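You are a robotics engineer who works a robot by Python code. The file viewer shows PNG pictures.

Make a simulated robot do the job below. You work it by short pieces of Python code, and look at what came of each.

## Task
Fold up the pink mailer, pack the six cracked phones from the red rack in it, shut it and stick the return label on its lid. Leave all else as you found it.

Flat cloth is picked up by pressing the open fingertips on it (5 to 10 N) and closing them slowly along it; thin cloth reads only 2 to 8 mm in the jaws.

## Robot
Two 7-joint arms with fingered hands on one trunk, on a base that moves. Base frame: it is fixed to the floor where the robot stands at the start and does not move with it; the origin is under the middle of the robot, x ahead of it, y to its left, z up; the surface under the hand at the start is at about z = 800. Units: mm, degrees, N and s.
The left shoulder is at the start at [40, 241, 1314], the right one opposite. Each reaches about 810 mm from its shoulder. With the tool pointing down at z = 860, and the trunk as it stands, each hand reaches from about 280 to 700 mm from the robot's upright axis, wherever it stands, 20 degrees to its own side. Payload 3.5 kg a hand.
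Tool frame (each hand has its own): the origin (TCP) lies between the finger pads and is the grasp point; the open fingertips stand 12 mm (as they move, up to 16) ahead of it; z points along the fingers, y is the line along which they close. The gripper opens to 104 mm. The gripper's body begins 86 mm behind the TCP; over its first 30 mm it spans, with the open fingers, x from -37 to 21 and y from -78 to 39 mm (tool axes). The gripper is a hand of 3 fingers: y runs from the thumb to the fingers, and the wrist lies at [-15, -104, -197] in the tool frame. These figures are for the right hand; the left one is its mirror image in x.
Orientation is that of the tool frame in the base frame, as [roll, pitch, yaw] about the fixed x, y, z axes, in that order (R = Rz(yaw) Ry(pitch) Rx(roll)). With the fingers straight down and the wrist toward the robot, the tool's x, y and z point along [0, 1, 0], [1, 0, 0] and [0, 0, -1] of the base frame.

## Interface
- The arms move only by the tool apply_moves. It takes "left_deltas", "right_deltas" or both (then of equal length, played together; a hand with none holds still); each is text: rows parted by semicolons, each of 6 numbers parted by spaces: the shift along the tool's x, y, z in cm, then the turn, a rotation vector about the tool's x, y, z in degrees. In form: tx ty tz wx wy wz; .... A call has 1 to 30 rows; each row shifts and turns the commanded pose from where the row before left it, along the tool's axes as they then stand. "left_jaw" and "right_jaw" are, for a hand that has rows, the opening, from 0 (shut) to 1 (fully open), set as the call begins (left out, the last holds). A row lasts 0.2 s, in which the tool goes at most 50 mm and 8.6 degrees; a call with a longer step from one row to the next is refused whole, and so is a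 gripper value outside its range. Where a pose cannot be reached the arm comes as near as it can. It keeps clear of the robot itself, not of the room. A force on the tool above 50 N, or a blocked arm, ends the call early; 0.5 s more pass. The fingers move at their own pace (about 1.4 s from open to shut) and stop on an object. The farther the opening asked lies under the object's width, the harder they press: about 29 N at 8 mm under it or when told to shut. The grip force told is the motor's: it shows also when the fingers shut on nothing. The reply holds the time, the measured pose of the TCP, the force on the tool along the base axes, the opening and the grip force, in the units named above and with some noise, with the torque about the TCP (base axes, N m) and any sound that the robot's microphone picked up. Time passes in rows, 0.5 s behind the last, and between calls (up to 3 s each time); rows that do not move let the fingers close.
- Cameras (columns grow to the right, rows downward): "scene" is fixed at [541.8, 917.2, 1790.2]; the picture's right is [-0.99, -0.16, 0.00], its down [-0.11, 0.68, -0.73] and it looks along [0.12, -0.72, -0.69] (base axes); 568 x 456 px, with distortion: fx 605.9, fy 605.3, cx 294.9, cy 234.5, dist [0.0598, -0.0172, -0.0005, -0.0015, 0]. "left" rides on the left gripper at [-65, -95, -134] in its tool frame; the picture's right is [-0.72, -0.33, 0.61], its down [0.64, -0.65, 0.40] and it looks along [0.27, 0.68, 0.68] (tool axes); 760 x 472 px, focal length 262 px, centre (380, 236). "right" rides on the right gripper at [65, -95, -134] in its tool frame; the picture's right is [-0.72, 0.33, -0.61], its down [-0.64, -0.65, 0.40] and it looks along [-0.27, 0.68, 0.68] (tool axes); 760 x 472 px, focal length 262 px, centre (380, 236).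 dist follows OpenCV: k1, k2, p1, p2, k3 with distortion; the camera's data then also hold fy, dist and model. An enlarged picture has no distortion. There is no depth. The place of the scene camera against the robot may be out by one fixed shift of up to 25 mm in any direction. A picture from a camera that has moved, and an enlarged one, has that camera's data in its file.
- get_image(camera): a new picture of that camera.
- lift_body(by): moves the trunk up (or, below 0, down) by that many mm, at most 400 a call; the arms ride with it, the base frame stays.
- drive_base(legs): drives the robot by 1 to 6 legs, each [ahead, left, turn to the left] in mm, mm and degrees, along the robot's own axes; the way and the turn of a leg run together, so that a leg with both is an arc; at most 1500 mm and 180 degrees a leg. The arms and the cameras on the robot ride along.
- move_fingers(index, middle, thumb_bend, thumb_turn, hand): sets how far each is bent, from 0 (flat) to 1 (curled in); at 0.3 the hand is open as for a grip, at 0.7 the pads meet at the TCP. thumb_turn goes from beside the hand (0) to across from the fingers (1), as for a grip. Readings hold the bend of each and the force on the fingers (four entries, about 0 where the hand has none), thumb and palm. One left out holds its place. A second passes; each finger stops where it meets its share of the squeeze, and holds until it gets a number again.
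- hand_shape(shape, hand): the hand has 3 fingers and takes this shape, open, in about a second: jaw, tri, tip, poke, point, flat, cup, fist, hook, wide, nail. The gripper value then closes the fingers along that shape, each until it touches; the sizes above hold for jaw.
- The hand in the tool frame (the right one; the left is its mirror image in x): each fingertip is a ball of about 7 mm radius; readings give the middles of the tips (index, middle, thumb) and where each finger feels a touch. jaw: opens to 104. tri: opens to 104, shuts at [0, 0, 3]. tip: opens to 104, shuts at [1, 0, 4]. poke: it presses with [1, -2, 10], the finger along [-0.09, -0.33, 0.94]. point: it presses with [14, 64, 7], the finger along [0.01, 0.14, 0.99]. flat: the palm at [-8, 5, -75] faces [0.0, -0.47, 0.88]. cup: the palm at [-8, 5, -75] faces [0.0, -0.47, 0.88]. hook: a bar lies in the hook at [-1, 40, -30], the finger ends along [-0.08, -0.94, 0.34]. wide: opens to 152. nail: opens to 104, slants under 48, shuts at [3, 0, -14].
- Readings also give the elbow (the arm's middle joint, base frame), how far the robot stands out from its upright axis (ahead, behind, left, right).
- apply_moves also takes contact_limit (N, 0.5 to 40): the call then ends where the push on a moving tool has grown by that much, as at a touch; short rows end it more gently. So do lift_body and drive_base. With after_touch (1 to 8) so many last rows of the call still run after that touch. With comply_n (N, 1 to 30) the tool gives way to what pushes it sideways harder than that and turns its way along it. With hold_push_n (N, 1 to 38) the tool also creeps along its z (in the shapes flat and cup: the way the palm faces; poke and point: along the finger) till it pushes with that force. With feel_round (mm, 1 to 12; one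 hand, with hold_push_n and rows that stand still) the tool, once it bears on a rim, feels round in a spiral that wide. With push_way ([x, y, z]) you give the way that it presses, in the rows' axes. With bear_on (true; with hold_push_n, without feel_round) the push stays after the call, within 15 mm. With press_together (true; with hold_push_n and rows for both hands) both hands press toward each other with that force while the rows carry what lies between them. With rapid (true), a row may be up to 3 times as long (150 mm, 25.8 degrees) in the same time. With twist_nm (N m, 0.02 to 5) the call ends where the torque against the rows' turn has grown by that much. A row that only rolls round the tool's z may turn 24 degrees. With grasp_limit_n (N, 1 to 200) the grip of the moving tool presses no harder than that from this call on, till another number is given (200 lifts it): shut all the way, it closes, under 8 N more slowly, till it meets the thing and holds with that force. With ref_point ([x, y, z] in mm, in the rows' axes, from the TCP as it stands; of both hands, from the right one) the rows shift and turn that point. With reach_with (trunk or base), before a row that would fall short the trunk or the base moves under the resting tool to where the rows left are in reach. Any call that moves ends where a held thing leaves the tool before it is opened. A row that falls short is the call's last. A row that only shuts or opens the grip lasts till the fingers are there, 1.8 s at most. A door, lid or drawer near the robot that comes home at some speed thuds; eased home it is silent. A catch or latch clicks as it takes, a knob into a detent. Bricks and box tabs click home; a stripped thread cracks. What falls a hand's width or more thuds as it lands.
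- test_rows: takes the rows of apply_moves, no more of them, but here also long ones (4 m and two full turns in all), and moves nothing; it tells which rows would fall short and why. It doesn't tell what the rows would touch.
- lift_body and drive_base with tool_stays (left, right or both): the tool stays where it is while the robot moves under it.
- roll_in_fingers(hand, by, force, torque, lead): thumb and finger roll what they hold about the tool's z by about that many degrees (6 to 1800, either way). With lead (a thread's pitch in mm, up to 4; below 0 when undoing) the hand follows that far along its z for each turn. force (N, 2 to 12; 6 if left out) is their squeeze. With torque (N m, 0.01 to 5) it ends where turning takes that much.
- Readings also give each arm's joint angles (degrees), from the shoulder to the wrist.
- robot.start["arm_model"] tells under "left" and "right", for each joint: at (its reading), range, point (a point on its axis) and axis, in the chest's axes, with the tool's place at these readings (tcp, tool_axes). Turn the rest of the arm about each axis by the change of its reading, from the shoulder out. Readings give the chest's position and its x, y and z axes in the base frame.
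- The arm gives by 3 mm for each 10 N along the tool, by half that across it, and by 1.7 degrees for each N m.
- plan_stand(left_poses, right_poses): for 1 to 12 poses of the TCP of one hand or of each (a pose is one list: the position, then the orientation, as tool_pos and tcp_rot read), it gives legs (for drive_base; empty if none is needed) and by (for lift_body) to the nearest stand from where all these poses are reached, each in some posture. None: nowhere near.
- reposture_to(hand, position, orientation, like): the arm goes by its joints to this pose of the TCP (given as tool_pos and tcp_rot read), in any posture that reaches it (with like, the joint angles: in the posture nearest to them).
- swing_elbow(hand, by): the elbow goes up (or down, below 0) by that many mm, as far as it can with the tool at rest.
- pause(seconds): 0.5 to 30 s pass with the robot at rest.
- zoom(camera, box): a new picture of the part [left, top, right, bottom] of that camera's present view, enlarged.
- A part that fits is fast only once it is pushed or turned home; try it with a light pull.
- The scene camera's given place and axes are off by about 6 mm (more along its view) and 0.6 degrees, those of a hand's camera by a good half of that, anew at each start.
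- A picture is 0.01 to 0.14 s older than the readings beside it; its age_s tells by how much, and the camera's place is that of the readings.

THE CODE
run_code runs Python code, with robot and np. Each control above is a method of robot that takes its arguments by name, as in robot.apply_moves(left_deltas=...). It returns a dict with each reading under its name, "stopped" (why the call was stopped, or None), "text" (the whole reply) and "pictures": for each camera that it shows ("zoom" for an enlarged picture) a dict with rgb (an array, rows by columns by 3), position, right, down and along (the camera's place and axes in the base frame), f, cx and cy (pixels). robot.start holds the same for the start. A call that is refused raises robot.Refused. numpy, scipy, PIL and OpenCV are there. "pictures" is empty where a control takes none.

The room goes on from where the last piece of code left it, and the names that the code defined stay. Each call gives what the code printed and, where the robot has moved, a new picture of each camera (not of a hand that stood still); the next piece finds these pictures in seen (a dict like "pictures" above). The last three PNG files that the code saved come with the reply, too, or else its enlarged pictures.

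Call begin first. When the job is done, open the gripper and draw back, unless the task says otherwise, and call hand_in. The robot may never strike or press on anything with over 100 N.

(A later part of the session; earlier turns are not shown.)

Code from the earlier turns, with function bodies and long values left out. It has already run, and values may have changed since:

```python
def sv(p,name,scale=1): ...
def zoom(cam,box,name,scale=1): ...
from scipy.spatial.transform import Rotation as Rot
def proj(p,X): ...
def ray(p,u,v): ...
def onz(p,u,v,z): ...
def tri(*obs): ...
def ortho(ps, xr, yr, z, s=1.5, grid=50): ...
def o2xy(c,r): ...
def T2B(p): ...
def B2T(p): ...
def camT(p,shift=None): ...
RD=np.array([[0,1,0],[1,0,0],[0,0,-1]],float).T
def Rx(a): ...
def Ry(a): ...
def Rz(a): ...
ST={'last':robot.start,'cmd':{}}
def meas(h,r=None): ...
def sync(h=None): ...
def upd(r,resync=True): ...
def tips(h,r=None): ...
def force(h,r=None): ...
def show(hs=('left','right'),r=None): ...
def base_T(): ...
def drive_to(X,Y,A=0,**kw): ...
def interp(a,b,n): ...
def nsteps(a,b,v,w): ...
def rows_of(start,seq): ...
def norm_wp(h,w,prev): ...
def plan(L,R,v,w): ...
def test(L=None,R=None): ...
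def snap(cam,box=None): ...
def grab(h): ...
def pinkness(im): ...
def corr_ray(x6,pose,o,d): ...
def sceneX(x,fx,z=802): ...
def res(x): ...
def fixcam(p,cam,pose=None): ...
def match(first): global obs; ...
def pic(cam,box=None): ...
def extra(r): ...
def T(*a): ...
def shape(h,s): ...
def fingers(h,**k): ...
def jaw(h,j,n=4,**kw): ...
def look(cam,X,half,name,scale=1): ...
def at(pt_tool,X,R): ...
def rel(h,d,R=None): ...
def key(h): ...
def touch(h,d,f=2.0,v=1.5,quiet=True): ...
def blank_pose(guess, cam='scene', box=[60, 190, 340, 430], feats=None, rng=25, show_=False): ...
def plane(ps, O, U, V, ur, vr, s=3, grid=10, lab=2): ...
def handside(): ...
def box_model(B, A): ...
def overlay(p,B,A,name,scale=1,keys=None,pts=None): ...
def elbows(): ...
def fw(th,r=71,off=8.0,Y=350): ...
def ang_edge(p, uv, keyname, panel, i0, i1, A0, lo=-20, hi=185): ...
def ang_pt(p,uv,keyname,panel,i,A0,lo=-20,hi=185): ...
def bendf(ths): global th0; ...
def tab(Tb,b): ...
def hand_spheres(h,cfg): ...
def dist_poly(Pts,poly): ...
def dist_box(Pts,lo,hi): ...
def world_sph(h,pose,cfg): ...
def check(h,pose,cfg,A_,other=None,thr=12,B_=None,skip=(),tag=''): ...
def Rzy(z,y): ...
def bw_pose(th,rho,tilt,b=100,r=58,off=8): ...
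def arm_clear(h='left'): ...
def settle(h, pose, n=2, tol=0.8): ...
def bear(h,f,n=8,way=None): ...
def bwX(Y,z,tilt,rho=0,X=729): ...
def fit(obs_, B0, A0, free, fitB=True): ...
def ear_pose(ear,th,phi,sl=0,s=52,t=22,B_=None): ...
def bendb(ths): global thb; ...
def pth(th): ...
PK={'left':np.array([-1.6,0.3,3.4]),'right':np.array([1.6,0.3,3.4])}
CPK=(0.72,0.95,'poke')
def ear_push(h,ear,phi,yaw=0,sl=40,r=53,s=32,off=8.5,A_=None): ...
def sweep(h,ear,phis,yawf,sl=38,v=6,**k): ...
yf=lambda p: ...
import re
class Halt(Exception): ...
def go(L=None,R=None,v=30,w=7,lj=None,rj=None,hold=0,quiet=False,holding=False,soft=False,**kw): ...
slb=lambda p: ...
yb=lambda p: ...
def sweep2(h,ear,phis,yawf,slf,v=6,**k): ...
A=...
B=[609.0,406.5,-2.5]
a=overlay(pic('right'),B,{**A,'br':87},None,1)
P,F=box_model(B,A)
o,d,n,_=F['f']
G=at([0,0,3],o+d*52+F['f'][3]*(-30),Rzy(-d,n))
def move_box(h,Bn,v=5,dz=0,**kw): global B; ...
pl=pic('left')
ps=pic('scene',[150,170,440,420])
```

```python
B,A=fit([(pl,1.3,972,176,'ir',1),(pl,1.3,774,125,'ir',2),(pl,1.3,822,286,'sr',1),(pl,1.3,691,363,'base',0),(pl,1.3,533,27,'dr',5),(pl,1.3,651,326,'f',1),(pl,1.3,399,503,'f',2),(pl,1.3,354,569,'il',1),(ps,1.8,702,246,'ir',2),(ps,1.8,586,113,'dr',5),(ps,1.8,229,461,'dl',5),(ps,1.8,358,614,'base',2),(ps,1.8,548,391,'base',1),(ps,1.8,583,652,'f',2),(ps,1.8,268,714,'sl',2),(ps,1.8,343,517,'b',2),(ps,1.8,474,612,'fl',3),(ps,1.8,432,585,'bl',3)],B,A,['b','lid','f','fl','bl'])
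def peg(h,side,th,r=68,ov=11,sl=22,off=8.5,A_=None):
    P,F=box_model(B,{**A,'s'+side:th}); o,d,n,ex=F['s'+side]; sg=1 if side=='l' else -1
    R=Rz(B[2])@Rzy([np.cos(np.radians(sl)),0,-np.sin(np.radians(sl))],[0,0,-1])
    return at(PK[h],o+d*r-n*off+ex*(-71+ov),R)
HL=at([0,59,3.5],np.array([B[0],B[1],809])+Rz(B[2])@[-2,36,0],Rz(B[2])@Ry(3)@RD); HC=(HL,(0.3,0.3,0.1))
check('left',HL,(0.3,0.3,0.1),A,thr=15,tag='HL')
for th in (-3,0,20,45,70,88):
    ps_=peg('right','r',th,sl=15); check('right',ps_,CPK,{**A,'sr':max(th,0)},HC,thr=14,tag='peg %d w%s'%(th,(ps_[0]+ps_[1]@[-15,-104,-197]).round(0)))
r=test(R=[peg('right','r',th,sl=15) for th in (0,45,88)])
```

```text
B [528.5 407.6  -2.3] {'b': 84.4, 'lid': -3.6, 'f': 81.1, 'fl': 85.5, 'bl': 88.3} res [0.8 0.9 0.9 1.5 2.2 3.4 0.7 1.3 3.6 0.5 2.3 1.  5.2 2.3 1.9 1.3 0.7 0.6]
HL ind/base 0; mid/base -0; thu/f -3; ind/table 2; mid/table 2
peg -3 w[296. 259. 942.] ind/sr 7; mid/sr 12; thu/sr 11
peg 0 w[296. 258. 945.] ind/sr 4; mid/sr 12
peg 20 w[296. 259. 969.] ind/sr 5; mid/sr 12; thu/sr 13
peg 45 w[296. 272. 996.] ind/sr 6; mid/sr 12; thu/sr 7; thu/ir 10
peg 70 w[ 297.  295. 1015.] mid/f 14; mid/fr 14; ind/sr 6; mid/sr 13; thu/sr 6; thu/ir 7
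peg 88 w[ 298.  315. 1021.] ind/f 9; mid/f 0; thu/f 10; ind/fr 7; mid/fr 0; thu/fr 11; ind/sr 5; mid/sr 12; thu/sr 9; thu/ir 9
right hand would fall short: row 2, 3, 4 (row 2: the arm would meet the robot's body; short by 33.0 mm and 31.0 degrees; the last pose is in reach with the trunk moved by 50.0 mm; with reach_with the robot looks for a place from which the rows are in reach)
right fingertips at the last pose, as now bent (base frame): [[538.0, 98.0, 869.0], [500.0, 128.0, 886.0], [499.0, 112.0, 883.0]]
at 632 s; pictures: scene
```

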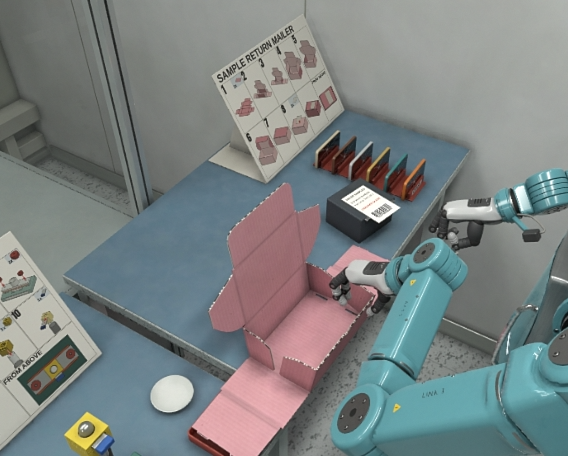

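```python
def peg(h,side,th,r=66,ov=11,sl=20,yaw=40,off=8.5):
    P,F=box_model(B,{**A,'s'+side:th}); o,d,n,ex=F['s'+side]; sg=1 if side=='l' else -1
    R=Rz(B[2]-sg*yaw)@Rzy([np.cos(np.radians(sl)),0,-np.sin(np.radians(sl))],[0,0,-1])
    return at(PK[h],o+d*r-n*off+ex*(-71+ov),R)
for th in (-3,0,20,45,70,88):
    ps_=peg('right','r',th); check('right',ps_,CPK,{**A,'sr':max(th,0)},HC,thr=14,tag='peg %d w%s'%(th,(ps_[0]+ps_[1]@[-15,-104,-197]).round(0)))
r=test(R=[peg('right','r',th) for th in (0,45,88)])
def side_R(side,tilt,yaw=90):
    sg=1 if side=='l' else -1
    return Rz(B[2]-sg*yaw)@Ry(-tilt)@RD
def side_pt(side,u,z,a=0):
    sg=1 if side=='l' else -1
    return np.array([B[0],B[1],801])+Rz(B[2])@np.array([a,sg*(107.5-u),z])
def inner_pt(side,th,psi,r,off=8.5,a=0):
    P,F=box_model(B,{**A,'s'+side:th,'i'+side:psi}); o,d,n,ex=F['i'+side]; return o+d*r-n*off+ex*a
FT=np.array([0,74,-2.]); CR=(0.2,0.2,0.7)
RP=[(50,0,55,45),(65,8,50,38),(80,20,50,30),(90,40,52,26),(90,65,58,24),(90,90,66,22),(90,105,66,18)]
for th,psi,r_,tl in RP:
    ps_=at(FT,inner_pt('r',th,psi,r_),side_R('r',tl)); t_=ps_[0]+ps_[1]@[0,-8,3]
    check('right',ps_,CR,{**A,'sr':th,'ir':psi},HC,thr=12,tag='%d/%d w%s thumb u%.0f z%.0f'%(th,psi,(ps_[0]+ps_[1]@[-15,-104,-197]).round(0),t_[1]-side_pt('r',0,0)[1],t_[2]-801))
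r=test(R=[at(FT,inner_pt('r',th,psi,r_),side_R('r',tl)) for th,psi,r_,tl in RP]+[at([0,-8,3],side_pt('r',-8,30),side_R('r',0))])
```

```text
peg -3 w[331. 157. 956.] ind/sr 7; mid/sr 12; thu/sr 8; ind/ir 12; thu/ir 12
peg 0 w[331. 156. 959.] ind/sr 3; mid/sr 12; thu/sr 11; ind/ir 9; thu/ir 14
peg 20 w[331. 158. 982.] ind/sr 5; mid/sr 12; thu/sr 6; thu/ir 7
peg 45 w[ 331.  170. 1008.] ind/sr 7; mid/sr 14; thu/sr 4; thu/ir -1
peg 70 w[ 332.  192. 1027.] ind/sr 7; thu/sr 9; thu/ir 4
peg 88 w[ 333.  212. 1033.] ind/fr 8; ind/sr 6; thu/ir 13
every row is in reach
right fingertips at the last pose, as now bent (base frame): [[539.0, 98.0, 867.0], [492.0, 96.0, 888.0], [501.0, 83.0, 885.0]]
50/0 w[524. -65. 921.] thumb u-156 z46 ind/ir 3; mid/ir -2; thu/disp 8; pal/disp 10; wri/disp -10; wri/rack -13
65/8 w[526. -22. 974.] thumb u-123 z75 ind/ir 3; mid/ir -2
80/20 w[ 528.   34. 1023.] thumb u-83 z97 ind/ir 3; mid/ir -2
90/40 w[ 530.   83. 1036.] thumb u-42 z97 ind/ir 3; mid/ir -2
90/65 w[ 532.  110. 1030.] thumb u-20 z86 ind/ir 2; mid/ir -1
90/90 w[ 532.  132. 1014.] thumb u-4 z64 thu/fr 7; thu/br 5; thu/sr -4; ind/ir 1; mid/ir 0
90/105 w[ 533.  141. 1013.] thumb u-5 z51 thu/fr 5; thu/br 5; thu/sr -3; ind/ir 1; mid/ir 1
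right hand would fall short: row 1 (row 1: the arm is stretched; short by 17.0 mm and 7.0 degrees; another posture of the arm reaches the last pose; with reach_with the robot looks for a place from which the rows are in reach)
right fingertips at the last pose, as now bent (base frame): [[596.0, 85.0, 831.0], [605.0, 77.0, 881.0], [591.0, 84.0, 875.0]]
at 632 s; pictures: scene
```

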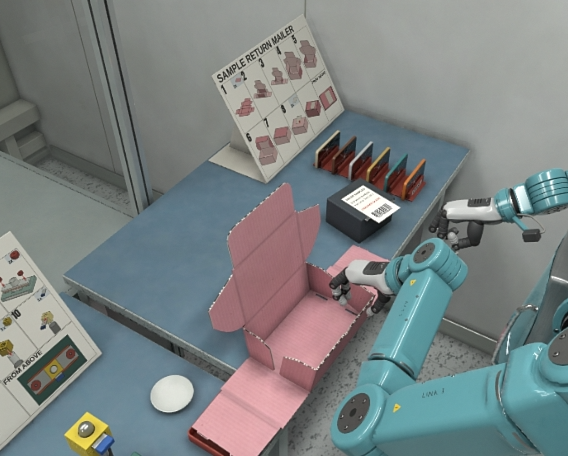

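```python
shape('left','jaw'); fingers('left',thumb_bend=0.1)
HL=at([0,59,3.5],np.array([B[0],B[1],809])+Rz(B[2])@[1,36,0],Rz(B[2])@Ry(3)@RD)
go(L=[(HL[0]+[0,0,115],HL[1]),(HL[0]+[0,0,10],HL[1])],v=15,quiet=True); bear('left',13); show('left'); HC=(meas('left'),(0.3,0.3,0.1))
p0=peg('right','r',-3,ov=-25,off=9); p1=peg('right','r',-3,off=9)
go(R=[(p0[0]+[-15,0,80],p0[1]),p0],v=15,quiet=True); settle('right',p0); print(tips('right')[0])
go(R=p1,v=4,contact_limit=3); print(tips('right')[0])
def pegs(h,side,ths,**k):
    r=go(**{key(h):[peg(h,side,t,**k) for t in ths]},v=5,hold=2,quiet=True); print(side,ths[-1],force(h).round(1),ST['last'][h+'_finger forces'],[l for l in extra(r) if l.startswith(h)])
pegs('right','r',[0,5,10,15,20]); pegs('right','r',[28,36,45]); pegs('right','r',[53,61,70])
overlay(pic('left'),B,{**A,'sr':68},'z1.png',1.3);
```

```text
L p [473.  442.  813.7] z [-0.02 -0.01 -1.  ] y [ 1.   -0.04 -0.02] F [-3.2  1.3 11.8] w 117.0 gf 5.9 ff [0.1, 11.8, 0.1, 0.1, 0.3, 0.0]
  stop: None ['left_still pressing with: 13', 'left_touch: [-, [10.3, 59.8, 10.2], [-10.0, -21.9, -69.5]]']
Traceback (most recent call last):
  File "code66", line 6, in <module>
    go(R=[(p0[0]+[-15,0,80],p0[1]),p0],v=15,quiet=True); settle('right',p0); print(tips('right')[0])
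    ~~^^^^^^^^^^^^^^^^^^^^^^^^^^^^^^^^^^^^^^^^^^^^^^^^^
  File "code58", line 19, in go
    if n>1: raise Halt('resume too far')
            ^^^^^^^^^^^^^^^^^^^^^^^^^^^^
Halt: resume too far
at 641 s; pictures: scene, right, left
```

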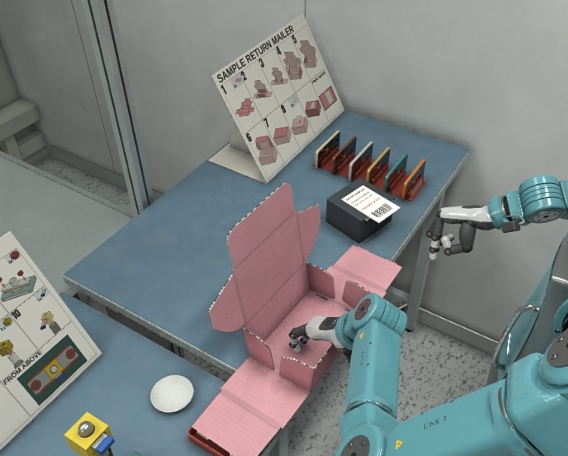

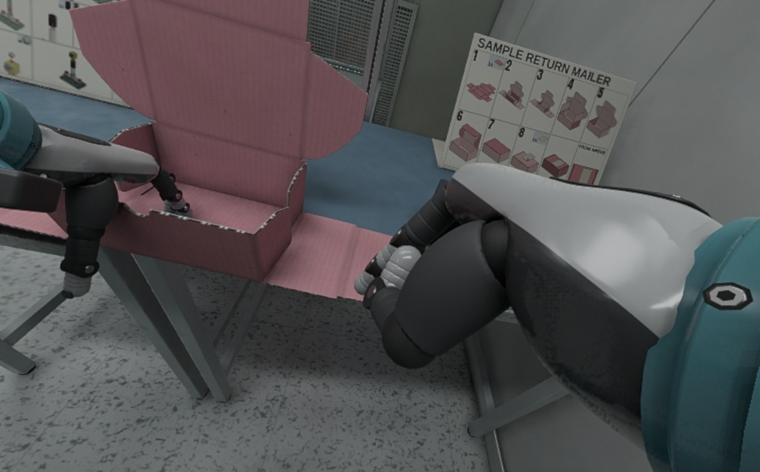

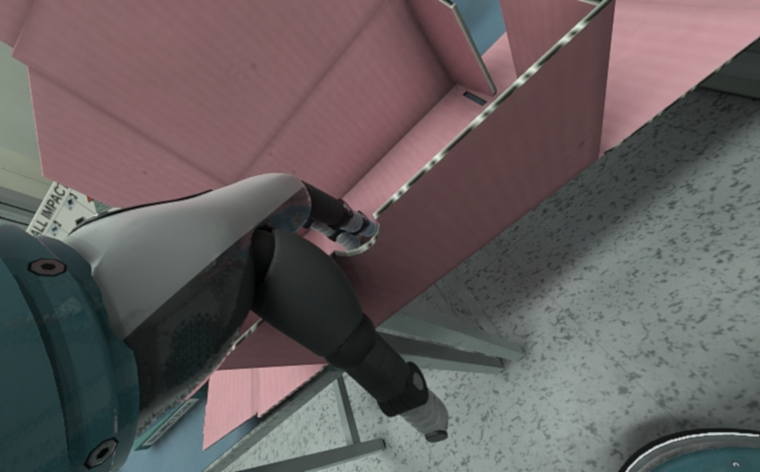

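```python
def go(L=None,R=None,v=30,w=7,lj=None,rj=None,hold=0,quiet=False,holding=False,soft=False,**kw):
    seq=plan(L,R,v,w)
    for h in seq: seq[h]+= [seq[h][-1]]*hold
    tries=0
    while len(next(iter(seq.values()))):
        a={}
        for h in seq: a[h+'_deltas']=rows_of(ST['cmd'][h],seq[h][:30])
        if lj is not None: a['left_jaw']=lj
        if rj is not None: a['right_jaw']=rj
        r=robot.apply_moves(**a,**kw); ST['last']=r
        special=any(k in kw for k in('hold_push_n','comply_n')); bad=None; N=len(next(iter(seq.values())))
        if r['stopped'] and 'held thing left' in r['stopped'] and not holding and tries<5:
            tries+=1; mm=re.search(r'row (\d+)',r['stopped']); k=min(int(mm.group(1)) if mm else 30,N); sync(); k=max(k-2,0)
            n=max(nsteps(ST['cmd'][h],seq[h][k],v,w) for h in seq)
            seq={h:interp(ST['cmd'][h],seq[h][k],n)+seq[h][k+1:] for h in seq}; continue
        for h in seq:
            ST['cmd'][h]=seq[h][min(29,N-1)]
            m=meas(h); ep=np.linalg.norm(m[0]-ST['cmd'][h][0]); er=np.degrees(Rot.from_matrix(m[1].T@ST['cmd'][h][1]).magnitude())
            if r['stopped'] or special: sync(h)
            elif ep>10 or er>6: sync(h); bad='off %s %.1f mm %.1f deg'%(h,ep,er)
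        if r['stopped']:
            expected=('contact_limit' in kw and 'changed by as much' in r['stopped']) or 'twist_nm' in kw
            if not expected and not soft: show(list(seq)); raise Halt(r['stopped'])
            break
        if bad:
            show(list(seq))
            if not soft: raise Halt(bad)
            break
        seq={h:seq[h][30:] for h in seq}
    if not quiet: show([h for h,x in (('left',L),('right',R)) if x is not None])
    elif r['stopped']: print('  (touch)' if 'changed by' in r['stopped'] else r['stopped'])
    return r
sync(); show()
go(R=[(p0[0]+[-15,0,80],p0[1]),p0],v=15,quiet=True); settle('right',p0); print(tips('right')[0])
go(R=p1,v=4,contact_limit=3); print(tips('right')[0])
def pegs(h,side,ths,**k):
    r=go(**{key(h):[peg(h,side,t,**k) for t in ths]},v=5,hold=2,quiet=True); print(side,ths[-1],force(h).round(1),ST['last'][h+'_finger forces'],[l for l in extra(r) if l.startswith(h)])
pegs('right','r',[0,5,10,15,20]); pegs('right','r',[28,36,45]); pegs('right','r',[53,61,70])
overlay(pic('right'),B,{**A,'sr':68},'z1.png',1.3);
```

```text
L p [473.2 441.7 813.8] z [-0.02 -0.   -1.  ] y [ 1.   -0.04 -0.02] F [-1.4  1.4 11.1] w 118.4 gf 5.8 ff [0.0, 10.8, 0.1, 0.0, 0.3, 0.1]
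R p [371.7 200.7 937.3] z [ 0.21  0.44 -0.87] y [ 0.96 -0.25  0.1 ] F [ 0.2  0.2 -0.5] w 0.0 gf 0.1 ff [0.0, 0.0, 0.1, 0.1, 0.1, 0.1]
  stop: stopped in row 6 (left hand): the held thing left the tool; the commanded pose is now the measured one ['left_still pressing with: 13', 'left_touch: [-, [9.6, 59.7, 10.1], [-9.2, -22.3, -68.8]]']
[424.48 240.8  788.59]
R p [458.2 236.4 789.3] z [ 0.74  0.58 -0.35] y [-0.28 -0.21 -0.94] F [ 0.  -0.3  0.8] w 0.0 gf 0.2 ff [0.1, 0.0, 0.0, 0.0, 0.0, 0.0]
  stop: None ['left_still pressing with: 13', 'left_touch: [[-5.5, 58.6, 7.6], [9.6, 60.2, 7.4], -]']
[460.91 236.99 788.49]
r 20 [ 0.5  0.3 -2.3] [1.9, 0.0, 0.0, 0.0, 0.0, 0.1] ['right_touch: [[0.2, -6.2, 2.0], -, -]']
r 45 [-0.7 -1.2 -1.2] [1.4, 0.0, 0.0, 0.0, 0.0, 0.1] ['right_touch: [[-0.4, -3.9, 3.9], -, -]']
r 70 [-0.5 -0.9 -1.7] [1.4, 0.0, 0.0, 0.1, 0.0, 0.0] ['right_touch: [[-2.0, -0.2, 5.6], -, -]']
at 660 s; pictures: scene, right, left, z1.png
```

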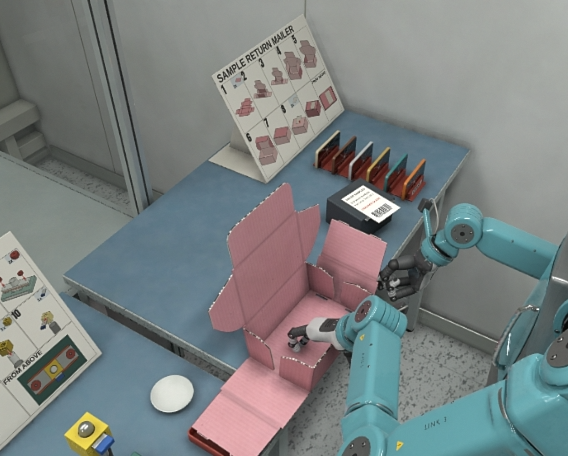

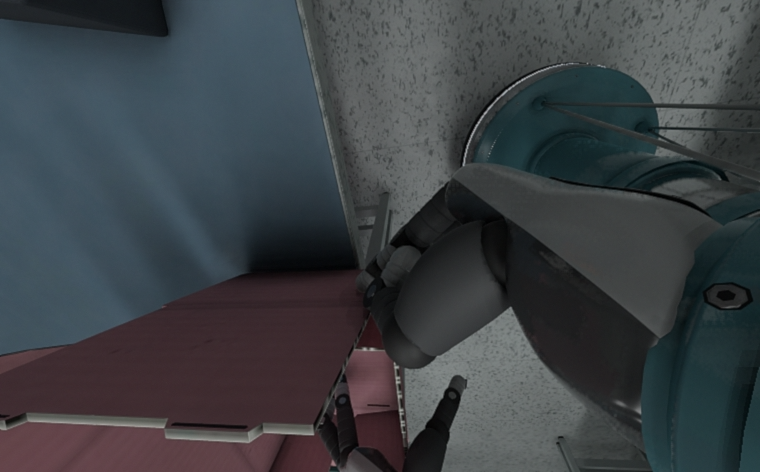

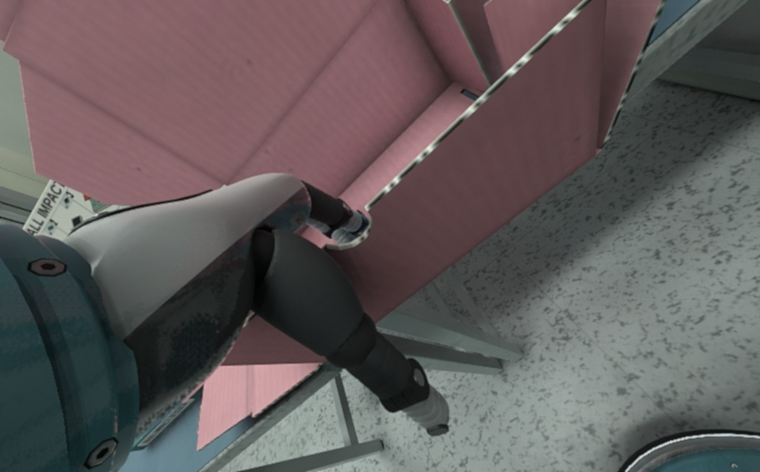

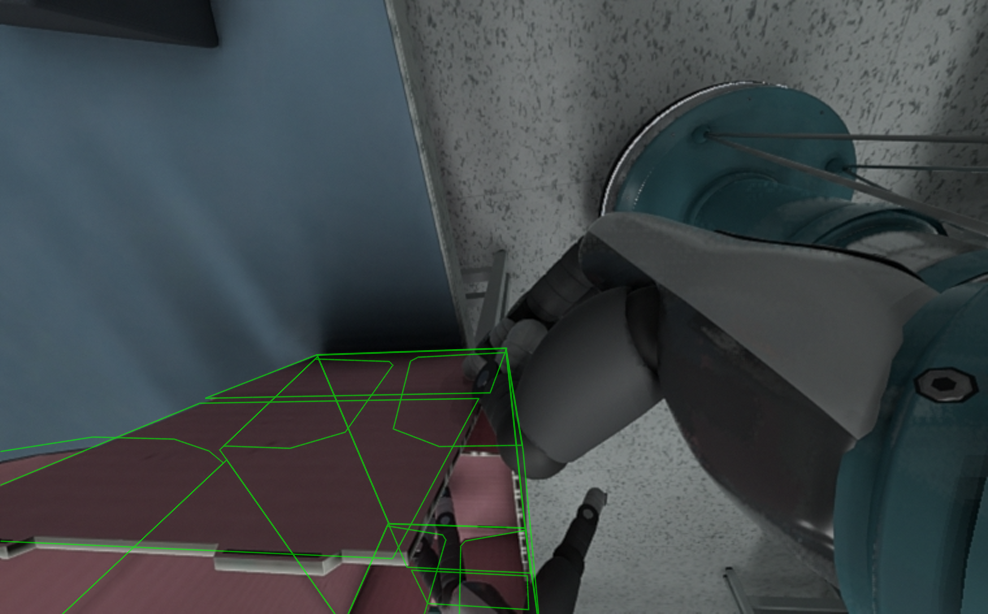

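```python
pegs('right','r',[77,84,88]); pegs('right','r',[91,94])
ps=pic('scene',[200,190,420,400]); a=overlay(ps,B,{**A,'sr':91},None,1.3)
pegs('right','r',[84,72,60,50,42])
go(R=peg('right','r',42,ov=-30),v=8,quiet=True)
ps=pic('scene',[200,190,420,400]); b=overlay(ps,B,{**A,'sr':55},None,1.3); sv(np.hstack([a,b]),'z1.png')
```

```text
r 88 [ 0.  -1.1 -1. ] [1.7, 0.0, 0.0, 0.0, 0.0, 0.0] ['right_touch: [[-3.5, 5.7, 10.3], -, -]']
r 94 [-1.4 -5.  -0.1] [5.2, 0.0, 0.0, 0.1, 0.0, 0.0] ['right_touch: [[-4.2, 5.9, 9.8], -, -]']
r 42 [-0.7  0.1 -0.1] [0.0, 0.0, 0.1, 0.1, 0.1, 0.0] []
at 668 s; pictures: scene, right, z1.png
```

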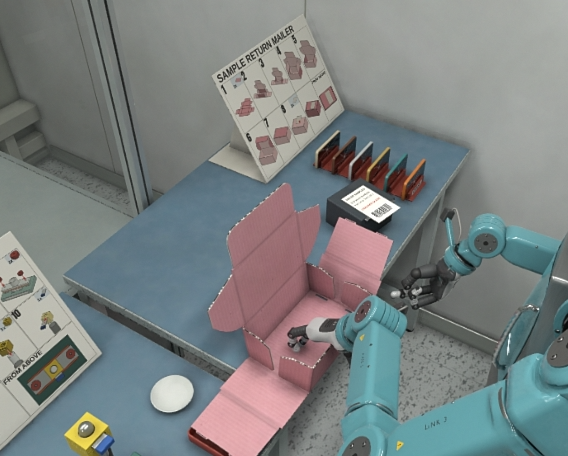

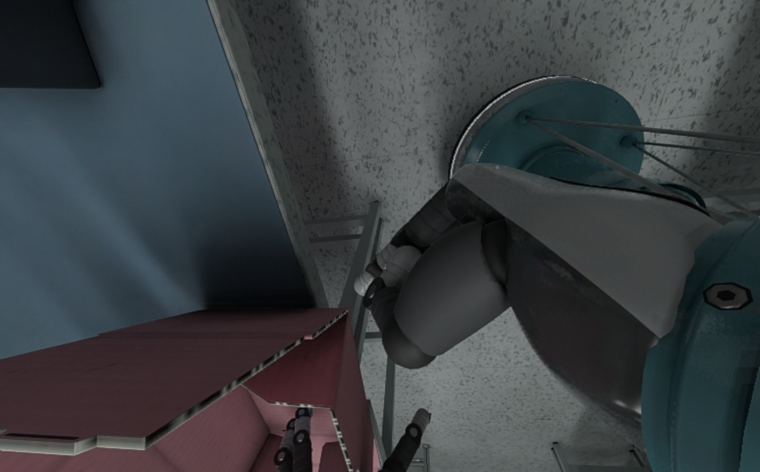

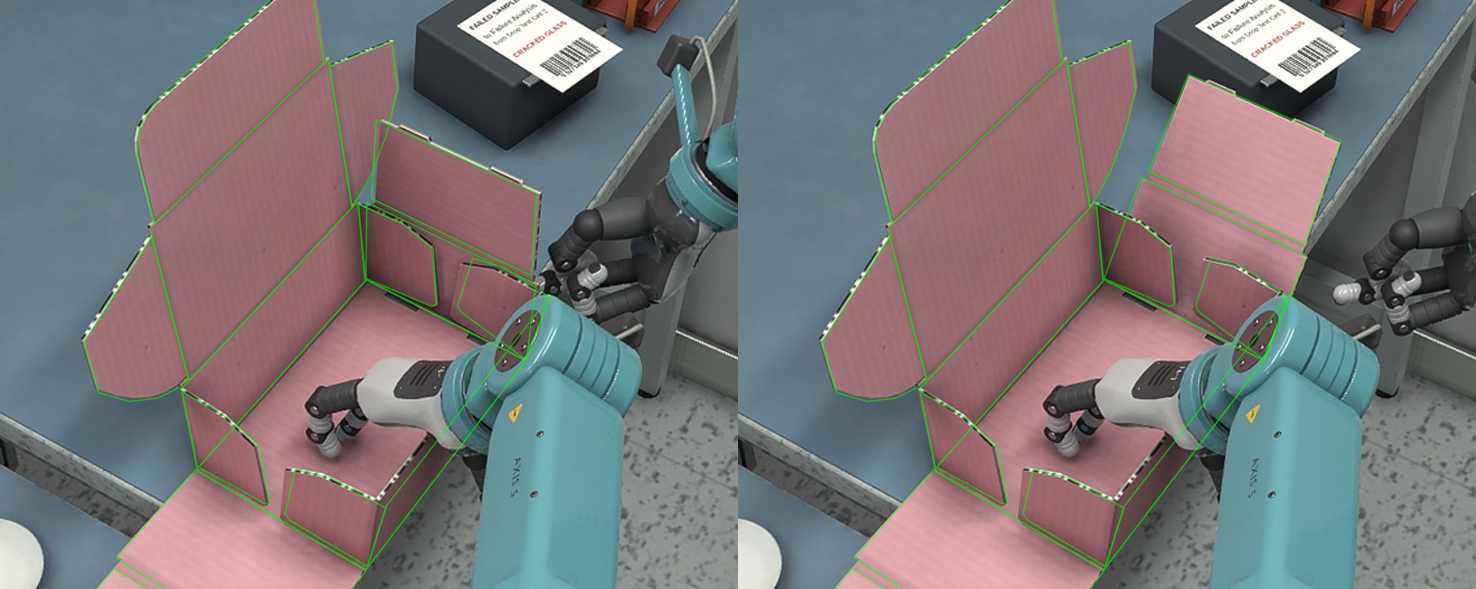

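```python
A.update({'sr':55,'f':83})
go(R=(np.array([400,150,900]),Rz(45)@Ry(-35)@RD),v=15,quiet=True)
shape('right','jaw'); fingers('right',index=0.2,middle=0.21,thumb_bend=0.7); upd(robot.pause(seconds=1.0),False); print(ST['last']['right_fingertips'],ST['last']['right_bend'])
ft=np.array(ST['last']['right_fingertips']); FT=(ft[0]+ft[1])/2
RP=[(40,0,52,30,62),(55,0,52,30,62),(66,8,50,28,68),(80,20,50,25,78),(90,40,52,23,88),(90,65,58,21,90),(90,90,66,18,90),(90,105,66,14,90)]
def roll_pose(side,th,psi,r_,tl,yw,ftip): return at(ftip,inner_pt(side,th,psi,r_),side_R(side,tl,yw))
for th,psi,r_,tl,yw in RP:
    ps_=roll_pose('r',th,psi,r_,tl,yw,FT); t_=ps_[0]+ps_[1]@ft[2]
    check('right',ps_,CR,{**A,'sr':max(th,55),'ir':psi},HC,thr=20,tag='%d/%d w%s thumb u%.0f z%.0f'%(th,psi,(ps_[0]+ps_[1]@[-15,-104,-197]).round(0),t_[1]-side_pt('r',0,0)[1],t_[2]-801))
r=test(R=[roll_pose('r',*w,FT) for w in RP]+[at([0,-8,3],side_pt('r',-8,30),side_R('r',0))])
```

```text
R p [413.6 225.1 857.3] z [ 0.81  0.38 -0.44] y [-0.58  0.41 -0.71] F [ 0.5 -0.2 -0.5] w 0.0 gf 0.1 ff [0.0, 0.0, 0.0, 0.0, 0.0, 0.0]
  stop: None ['left_still pressing with: 13', 'left_touch: [[-5.8, 63.2, 5.6], [10.3, 61.5, 6.1], -]', "right hand out of reach, approached as far as the arm can: row 8 (row 8: the arm would meet the robot's body; short by 5.0 mm and 7.0 degrees)"]
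Traceback (most recent call last):
  File "code69", line 3, in <module>
    go(R=(np.array([400,150,900]),Rz(45)@Ry(-35)@RD),v=15,quiet=True)
    ~~^^^^^^^^^^^^^^^^^^^^^^^^^^^^^^^^^^^^^^^^^^^^^^^^^^^^^^^^^^^^^^^
  File "code67", line 28, in go
    if not soft: raise Halt(bad)
                 ^^^^^^^^^^^^^^^
Halt: off right 87.5 mm 130.7 deg
at 670 s; pictures: scene, right
```

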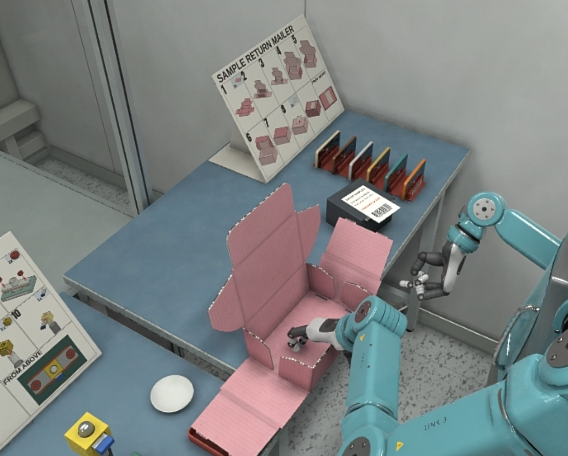

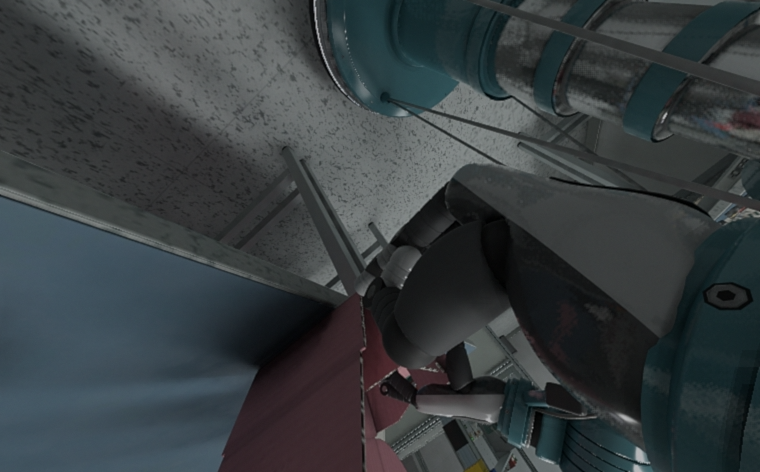

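```python
print(ST['last']['right_joint angles'])
Rp=peg('right','r',42)[1]; Rm=Rzy([0.5,0.55,-0.67],[0.7,-0.7,0])
W=[(np.array([420,215,860]),Rp),(np.array([420,180,890]),Rm),(np.array([430,130,910]),Rz(45)@Ry(-20)@RD)]
r=test(R=W)
if 'every row' in r['text']:
    go(R=W,v=15,quiet=True); arm_clear('right')
    shape('right','jaw'); fingers('right',index=0.2,middle=0.21,thumb_bend=0.7); upd(robot.pause(seconds=1.0),False); print(ST['last']['right_fingertips'],ST['last']['right_bend'])
    ft=np.array(ST['last']['right_fingertips']); FT=(ft[0]+ft[1])/2
    RP=[(40,0,52,30,62),(55,0,52,30,62),(66,8,50,28,68),(80,20,50,25,78),(90,40,52,23,88),(90,65,58,21,90),(90,90,66,18,90),(90,105,66,14,90)]
    def roll_pose(side,th,psi,r_,tl,yw,ftip): return at(ftip,inner_pt(side,th,psi,r_),side_R(side,tl,yw))
    for th,psi,r_,tl,yw in RP:
        ps_=roll_pose('r',th,psi,r_,tl,yw,FT); t_=ps_[0]+ps_[1]@ft[2]
        check('right',ps_,CR,{**A,'sr':max(th,55),'ir':psi},HC,thr=20,tag='%d/%d w%s thumb u%.0f z%.0f'%(th,psi,(ps_[0]+ps_[1]@[-15,-104,-197]).round(0),t_[1]-side_pt('r',0,0)[1],t_[2]-801))
    r=test(R=[roll_pose('r',*w,FT) for w in RP]+[at([0,-8,3],side_pt('r',-8,30),side_R('r',0))])
```

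```text
[-11.2, -3.8, 10.7, 117.0, 35.7, -88.2, 172.5]
every row is in reach
right fingertips at the last pose, as now bent (base frame): [[447.0, -38.0, 906.0], [432.0, -56.0, 951.0], [429.0, -41.0, 946.0]]
right elbow [ 146. -133. 1225.] wrist [ 324.    3. 1058.] {}
[[6.3, 71.8, -4.6], [-10.9, 73.7, 1.0], [5.6, -8.8, 3.0]] [0.2, 0.21, 0.71, 0.98]
40/0 w[404. -39. 968.] thumb u-171 z41 
55/0 w[405. -12. 995.] thumb u-145 z69 ind/ir -4; mid/ir -4
66/8 w[ 431.   10. 1021.] thumb u-119 z88 ind/ir -2; mid/ir 0
80/20 w[ 476.   47. 1045.] thumb u-82 z103 ind/ir 0; mid/ir -1
90/40 w[ 520.   90. 1049.] thumb u-43 z101 ind/ir 2; mid/ir -2
90/65 w[ 529.  117. 1044.] thumb u-22 z90 thu/fr 20; thu/sr 14; ind/ir 2; mid/ir -1; thu/ir 17
90/90 w[ 530.  142. 1031.] thumb u-5 z69 thu/fr 4; thu/br 8; thu/sr -3; ind/ir 2; mid/ir 1; thu/ir 11
90/105 w[ 531.  152. 1029.] thumb u-7 z57 thu/fr 3; thu/br 8; thu/sr -2; ind/ir 2; mid/ir 1; thu/ir 18
every row is in reach
right fingertips at the last pose, as now bent (base frame): [[620.0, 152.0, 836.0], [637.0, 146.0, 831.0], [588.0, 77.0, 829.0]]
at 681 s; pictures: scene, right
```

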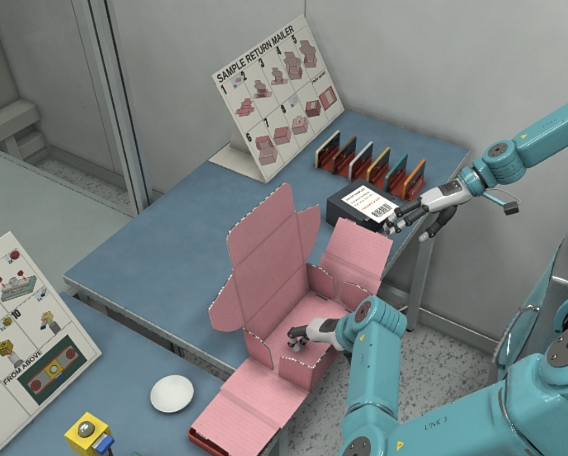

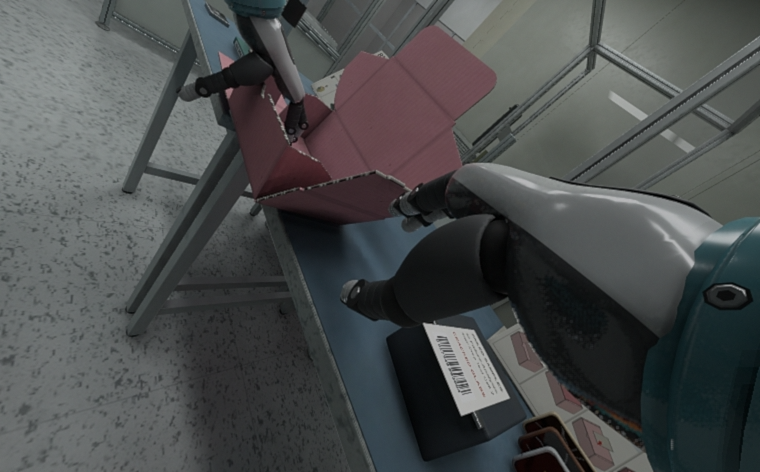

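```python
def rep(h,tag=''):
    r=ST['last']; print(tag,'F',force(h).round(1),'ff',r[h+'_finger forces'],[l for l in extra(r) if not l.startswith('left' if h=='right' else 'right')],'| other',force('left' if h=='right' else 'right').round(1))
RP=[(42,0,52,30,62),(55,0,52,30,62),(66,8,50,28,68),(80,20,50,25,78),(90,40,52,23,88),(90,65,57,21,90),(90,90,61,18,90)]
def rp(side,i,ftip,n=3):
    a,b=np.array(RP[i-1],float),np.array(RP[i],float); return [roll_pose(side,*(a+(b-a)*t),ftip) for t in np.arange(1,n+1)/n]
go(R=roll_pose('r',*RP[0],FT),v=10,quiet=True); settle('right',ST['cmd']['right'])
for i in range(1,7):
    go(R=rp('r',i,FT),v=6,w=3,hold=2,quiet=True); rep('right',str(RP[i][:2]))
    if i==4: a=overlay(pic('scene',[230,200,420,380]),B,{**A,'sr':90,'ir':40},None,1.2)
b=overlay(pic('scene',[230,200,420,380]),B,{**A,'sr':90,'ir':90},None,1.2); sv(np.hstack([a,b]),'z1.png')
overlay(pic('right'),B,{**A,'sr':90,'ir':90},'z2.png',1.3);
```

```text
(55, 0) F [-0.8 -0.7  0.3] ff [0.1, 0.0, 0.1, 0.1, 0.0, 0.0] [] | other [-3.4  0.1 13.5]
(66, 8) F [ 0.1 -0.7 -0.6] ff [0.1, 0.1, 0.1, 0.1, 0.0, 0.0] [] | other [-3.7  0.3 12.7]
(80, 20) F [-1.2 -0.4  0.1] ff [0.0, 0.5, 0.0, 0.1, 0.1, 0.0] ['right_touch: [-, [-6.3, 80.3, 8.1], -]'] | other [-2.5 -0.  13.7]
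(90, 40) F [-0.5 -0.1  0.7] ff [0.0, 1.5, 0.0, 0.0, 0.0, 0.1] ['right_touch: [-, [-8.9, 85.9, 2.9], -]'] | other [-2.1 -0.2 12.3]
(90, 65) F [-0.  -0.4  0.5] ff [0.1, 0.0, 0.0, 0.0, 0.1, 0.1] [] | other [-3.2 -0.9 12.7]
(90, 90) F [-0.1  1.   1.4] ff [0.0, 1.3, 0.0, 0.1, 0.1, 0.1] ['right_touch: [-, [-9.1, 76.3, 5.5], -]'] | other [-4.1 -0.  12.1]
at 700 s; pictures: scene, right, z1.png, z2.png
```

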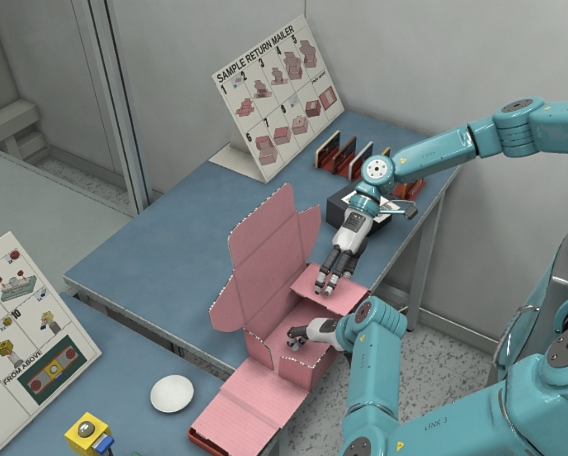

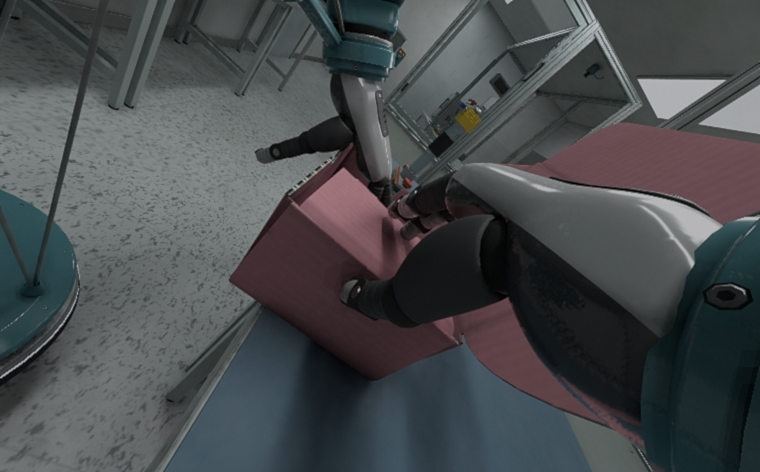

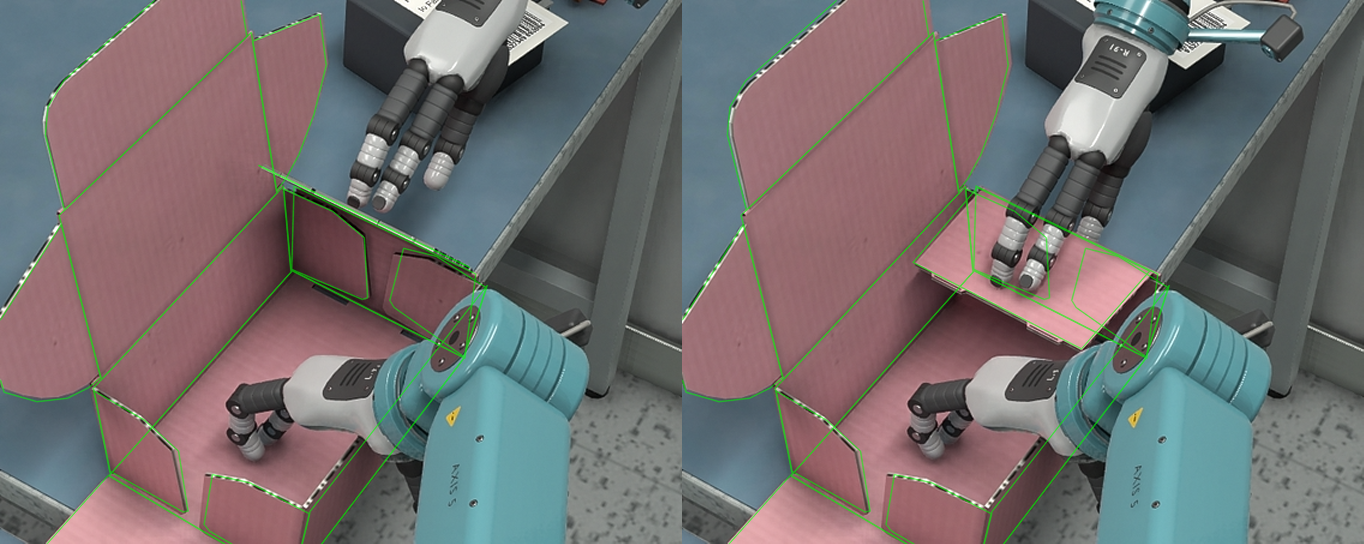

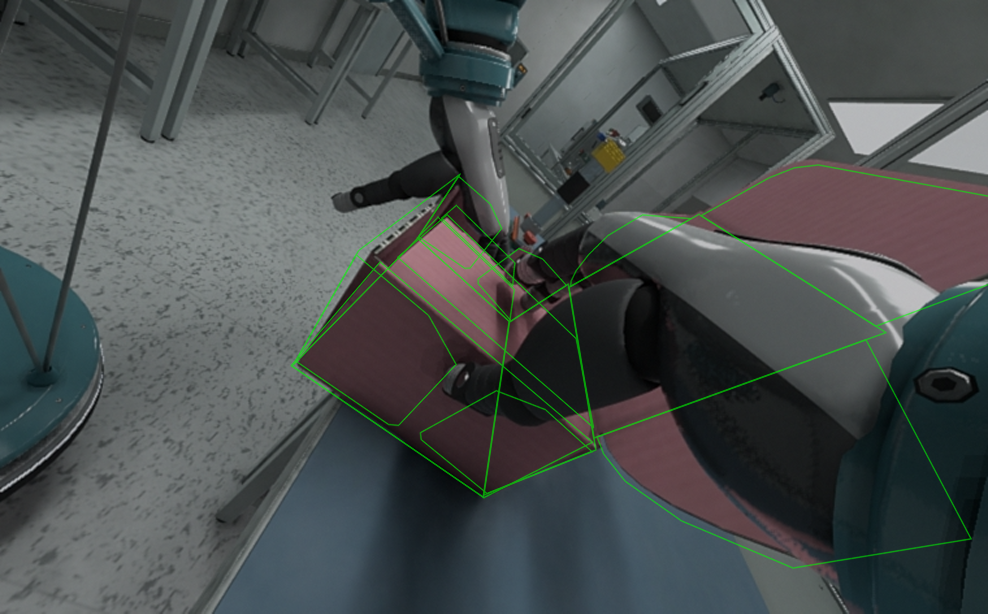

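```python
def uz(side,X):
    sg=1 if side=='l' else -1; q=(np.asarray(X)-[B[0],B[1],801])@Rz(B[2]); return np.stack([107.5-sg*q[...,1],q[...,2],q[...,0]],-1)
print(uz('r',tips('right')))
TB=ft[2].copy()
def thumb_pose(side,u,z,tl,tb): return at(tb,side_pt(side,u,z),side_R(side,tl))
STEPS=[(60,13,0.21),(55,9,0.24),(50,5,0.29),(45,2,0.36),(40,0,0.44),(35,0,0.51)]
for z,tl,b in STEPS:
    go(R=thumb_pose('r',-8.0,z,tl,TB),v=3,w=1.5,quiet=True)
    fingers('right',index=b,middle=b); print(uz('r',tips('right')).round(0).tolist()); rep('right',str((z,tl,b)))
overlay(pic('scene',[230,200,420,380]),B,{**A,'sr':90,'ir':155},'z1.png',1.6);
```

```text
[[ 65.44 102.09 -10.84]
 [ 70.05  98.77   6.85]
 [-10.39  69.2   -8.77]]
[[70.0, 83.0, -2.0], [74.0, 82.0, 18.0], [-11.0, 59.0, 6.0]]
(60, 13, 0.21) F [0.5 0.6 1.9] ff [0.0, 0.8, 0.1, 0.1, 0.0, 0.0] ['right_touch: [-, [-11.7, 70.9, 5.9], -]'] | other [-3.1 -0.5 12.5]
[[63.0, 68.0, -0.0], [66.0, 69.0, 16.0], [-7.0, 58.0, 2.0]]
(55, 9, 0.24) F [ 0.9 -3.4  0.7] ff [1.8, 0.1, 0.0, 0.0, 5.0, 0.0] ['right_touch: [[6.9, 62.8, 5.0], -, [4.9, 2.3, 0.8]]'] | other [-3.3  0.1 12.4]
[[56.0, 58.0, 3.0], [60.0, 57.0, 18.0], [-5.0, 56.0, 1.0]]
(50, 5, 0.29) F [ 1.1 -5.5  4. ] ff [1.7, 0.0, 0.1, 0.0, 6.4, 0.0] ['right_touch: [[4.3, 54.3, 6.7], -, [6.0, 3.4, 0.3]]'] | other [-2.5  1.4 12.8]
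[[54.0, 49.0, 2.0], [44.0, 48.0, 18.0], [-5.0, 51.0, 2.0]]
(45, 2, 0.36) F [ 0.4 -4.9  4.4] ff [0.0, 2.5, 0.0, 0.0, 7.3, 0.0] ['right_touch: [-, [-9.7, 40.2, 7.2], [6.0, 3.0, -0.8]]'] | other [-2.   1.4 12.3]
[[39.0, 41.0, 3.0], [36.0, 42.0, 19.0], [-6.0, 46.0, 2.0]]
(40, 0, 0.44) F [ 0.6 -4.9  4.2] ff [0.0, 2.1, 0.0, 0.0, 6.9, 0.1] ['right_touch: [-, [-11.0, 33.8, 5.3], [6.4, 3.4, -0.1]]'] | other [-2.5  0.4 12.2]
[[30.0, 36.0, 1.0], [30.0, 34.0, 18.0], [-4.0, 41.0, 1.0]]
(35, 0, 0.51) F [-0.1 -5.9  4.7] ff [0.6, 1.3, 0.0, 0.1, 7.5, 0.1] ['right_touch: [[6.0, 25.9, 5.0], [-10.4, 26.5, 7.3], [6.4, 3.2, -1.3]]'] | other [-2.9  0.8 12.6]
at 715 s; pictures: scene, right, z1.png
```

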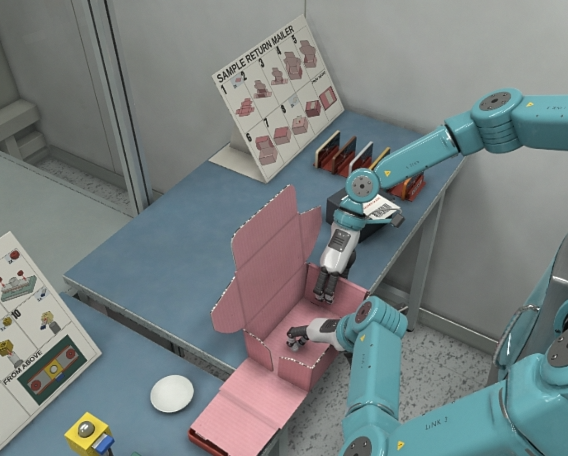

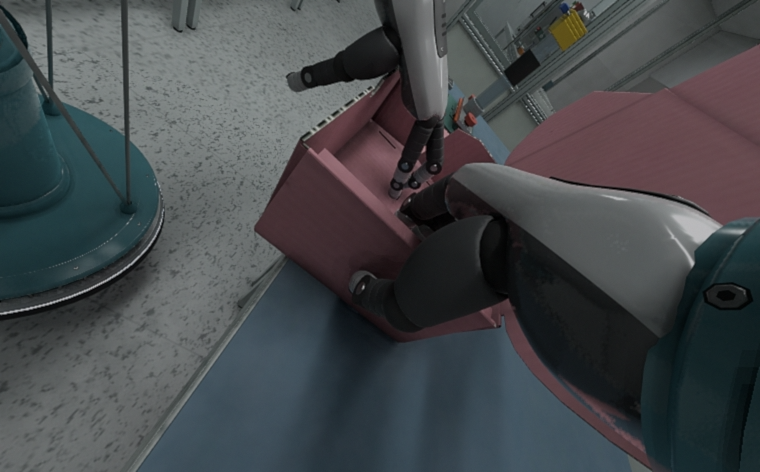

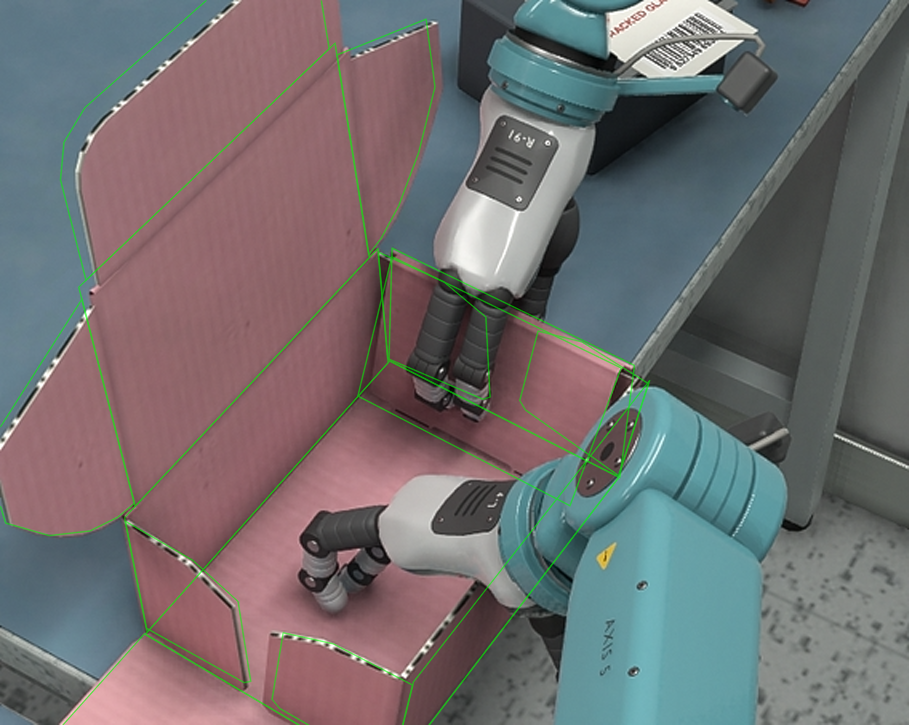

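```python
go(R=thumb_pose('r',-8.5,29,0,TB),v=2,quiet=True); rep('right')
for b in (0.56,0.61,0.66,0.72):
    fingers('right',index=b,middle=b); print(uz('r',tips('right')).round(0).tolist()); rep('right',str(b))
    if any('click' in l or 'sound' in l for l in extra(ST['last'])): break
look('scene',side_pt('r',10,20),70,'z1.png',1.5);
```

```text
F [ 0.3 -6.6  5.4] ff [0.6, 1.3, 0.1, 0.0, 7.5, 0.1] ['right_touch: [[5.7, 26.2, 5.6], [-11.0, 27.4, 6.8], [6.3, 3.0, -1.4]]'] | other [-2.4  1.6 12.7]
[[24.0, 29.0, 1.0], [25.0, 31.0, 18.0], [-5.0, 34.0, 2.0]]
0.56 F [ 0.7 -5.   7. ] ff [3.9, 1.9, 0.0, 0.0, 9.9, 0.1] ['right_touch: [[5.8, 22.4, 6.3], [-11.9, 22.3, 4.9], [5.7, 1.1, -0.3]]'] | other [-3.   1.5 12.8]
[[23.0, 30.0, -0.0], [23.0, 29.0, 18.0], [-7.0, 34.0, 1.0]]
0.61 F [ 0.7 -2.1  7.6] ff [5.0, 5.2, 0.0, 0.1, 11.6, 0.0] ['right_touch: [[7.2, 18.9, 6.7], [-10.9, 18.6, 6.4], [6.7, -0.7, -0.4]]'] | other [-2.1  0.7 13.3]
[[19.0, 29.0, -0.0], [19.0, 29.0, 17.0], [-6.0, 34.0, 1.0]]
0.66 F [-0.  -1.   7.1] ff [5.8, 6.1, 0.0, 0.0, 12.9, 0.0] ['right_touch: [[7.5, 13.7, 5.8], [-11.0, 14.6, 6.6], [6.2, -0.8, 0.3]]'] | other [-2.1  0.  12.1]
[[14.0, 29.0, 0.0], [13.0, 30.0, 17.0], [-6.0, 34.0, 1.0]]
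0.72 F [ 0.2 -1.   5.4] ff [6.9, 6.6, 0.1, 0.1, 14.3, 0.0] ['right_touch: [[7.8, 8.3, 5.3], [-11.5, 9.2, 4.3], [5.7, -0.6, 0.4]]'] | other [-2.2  0.3 12.7]
at 721 s; pictures: scene, right, z1.png
```

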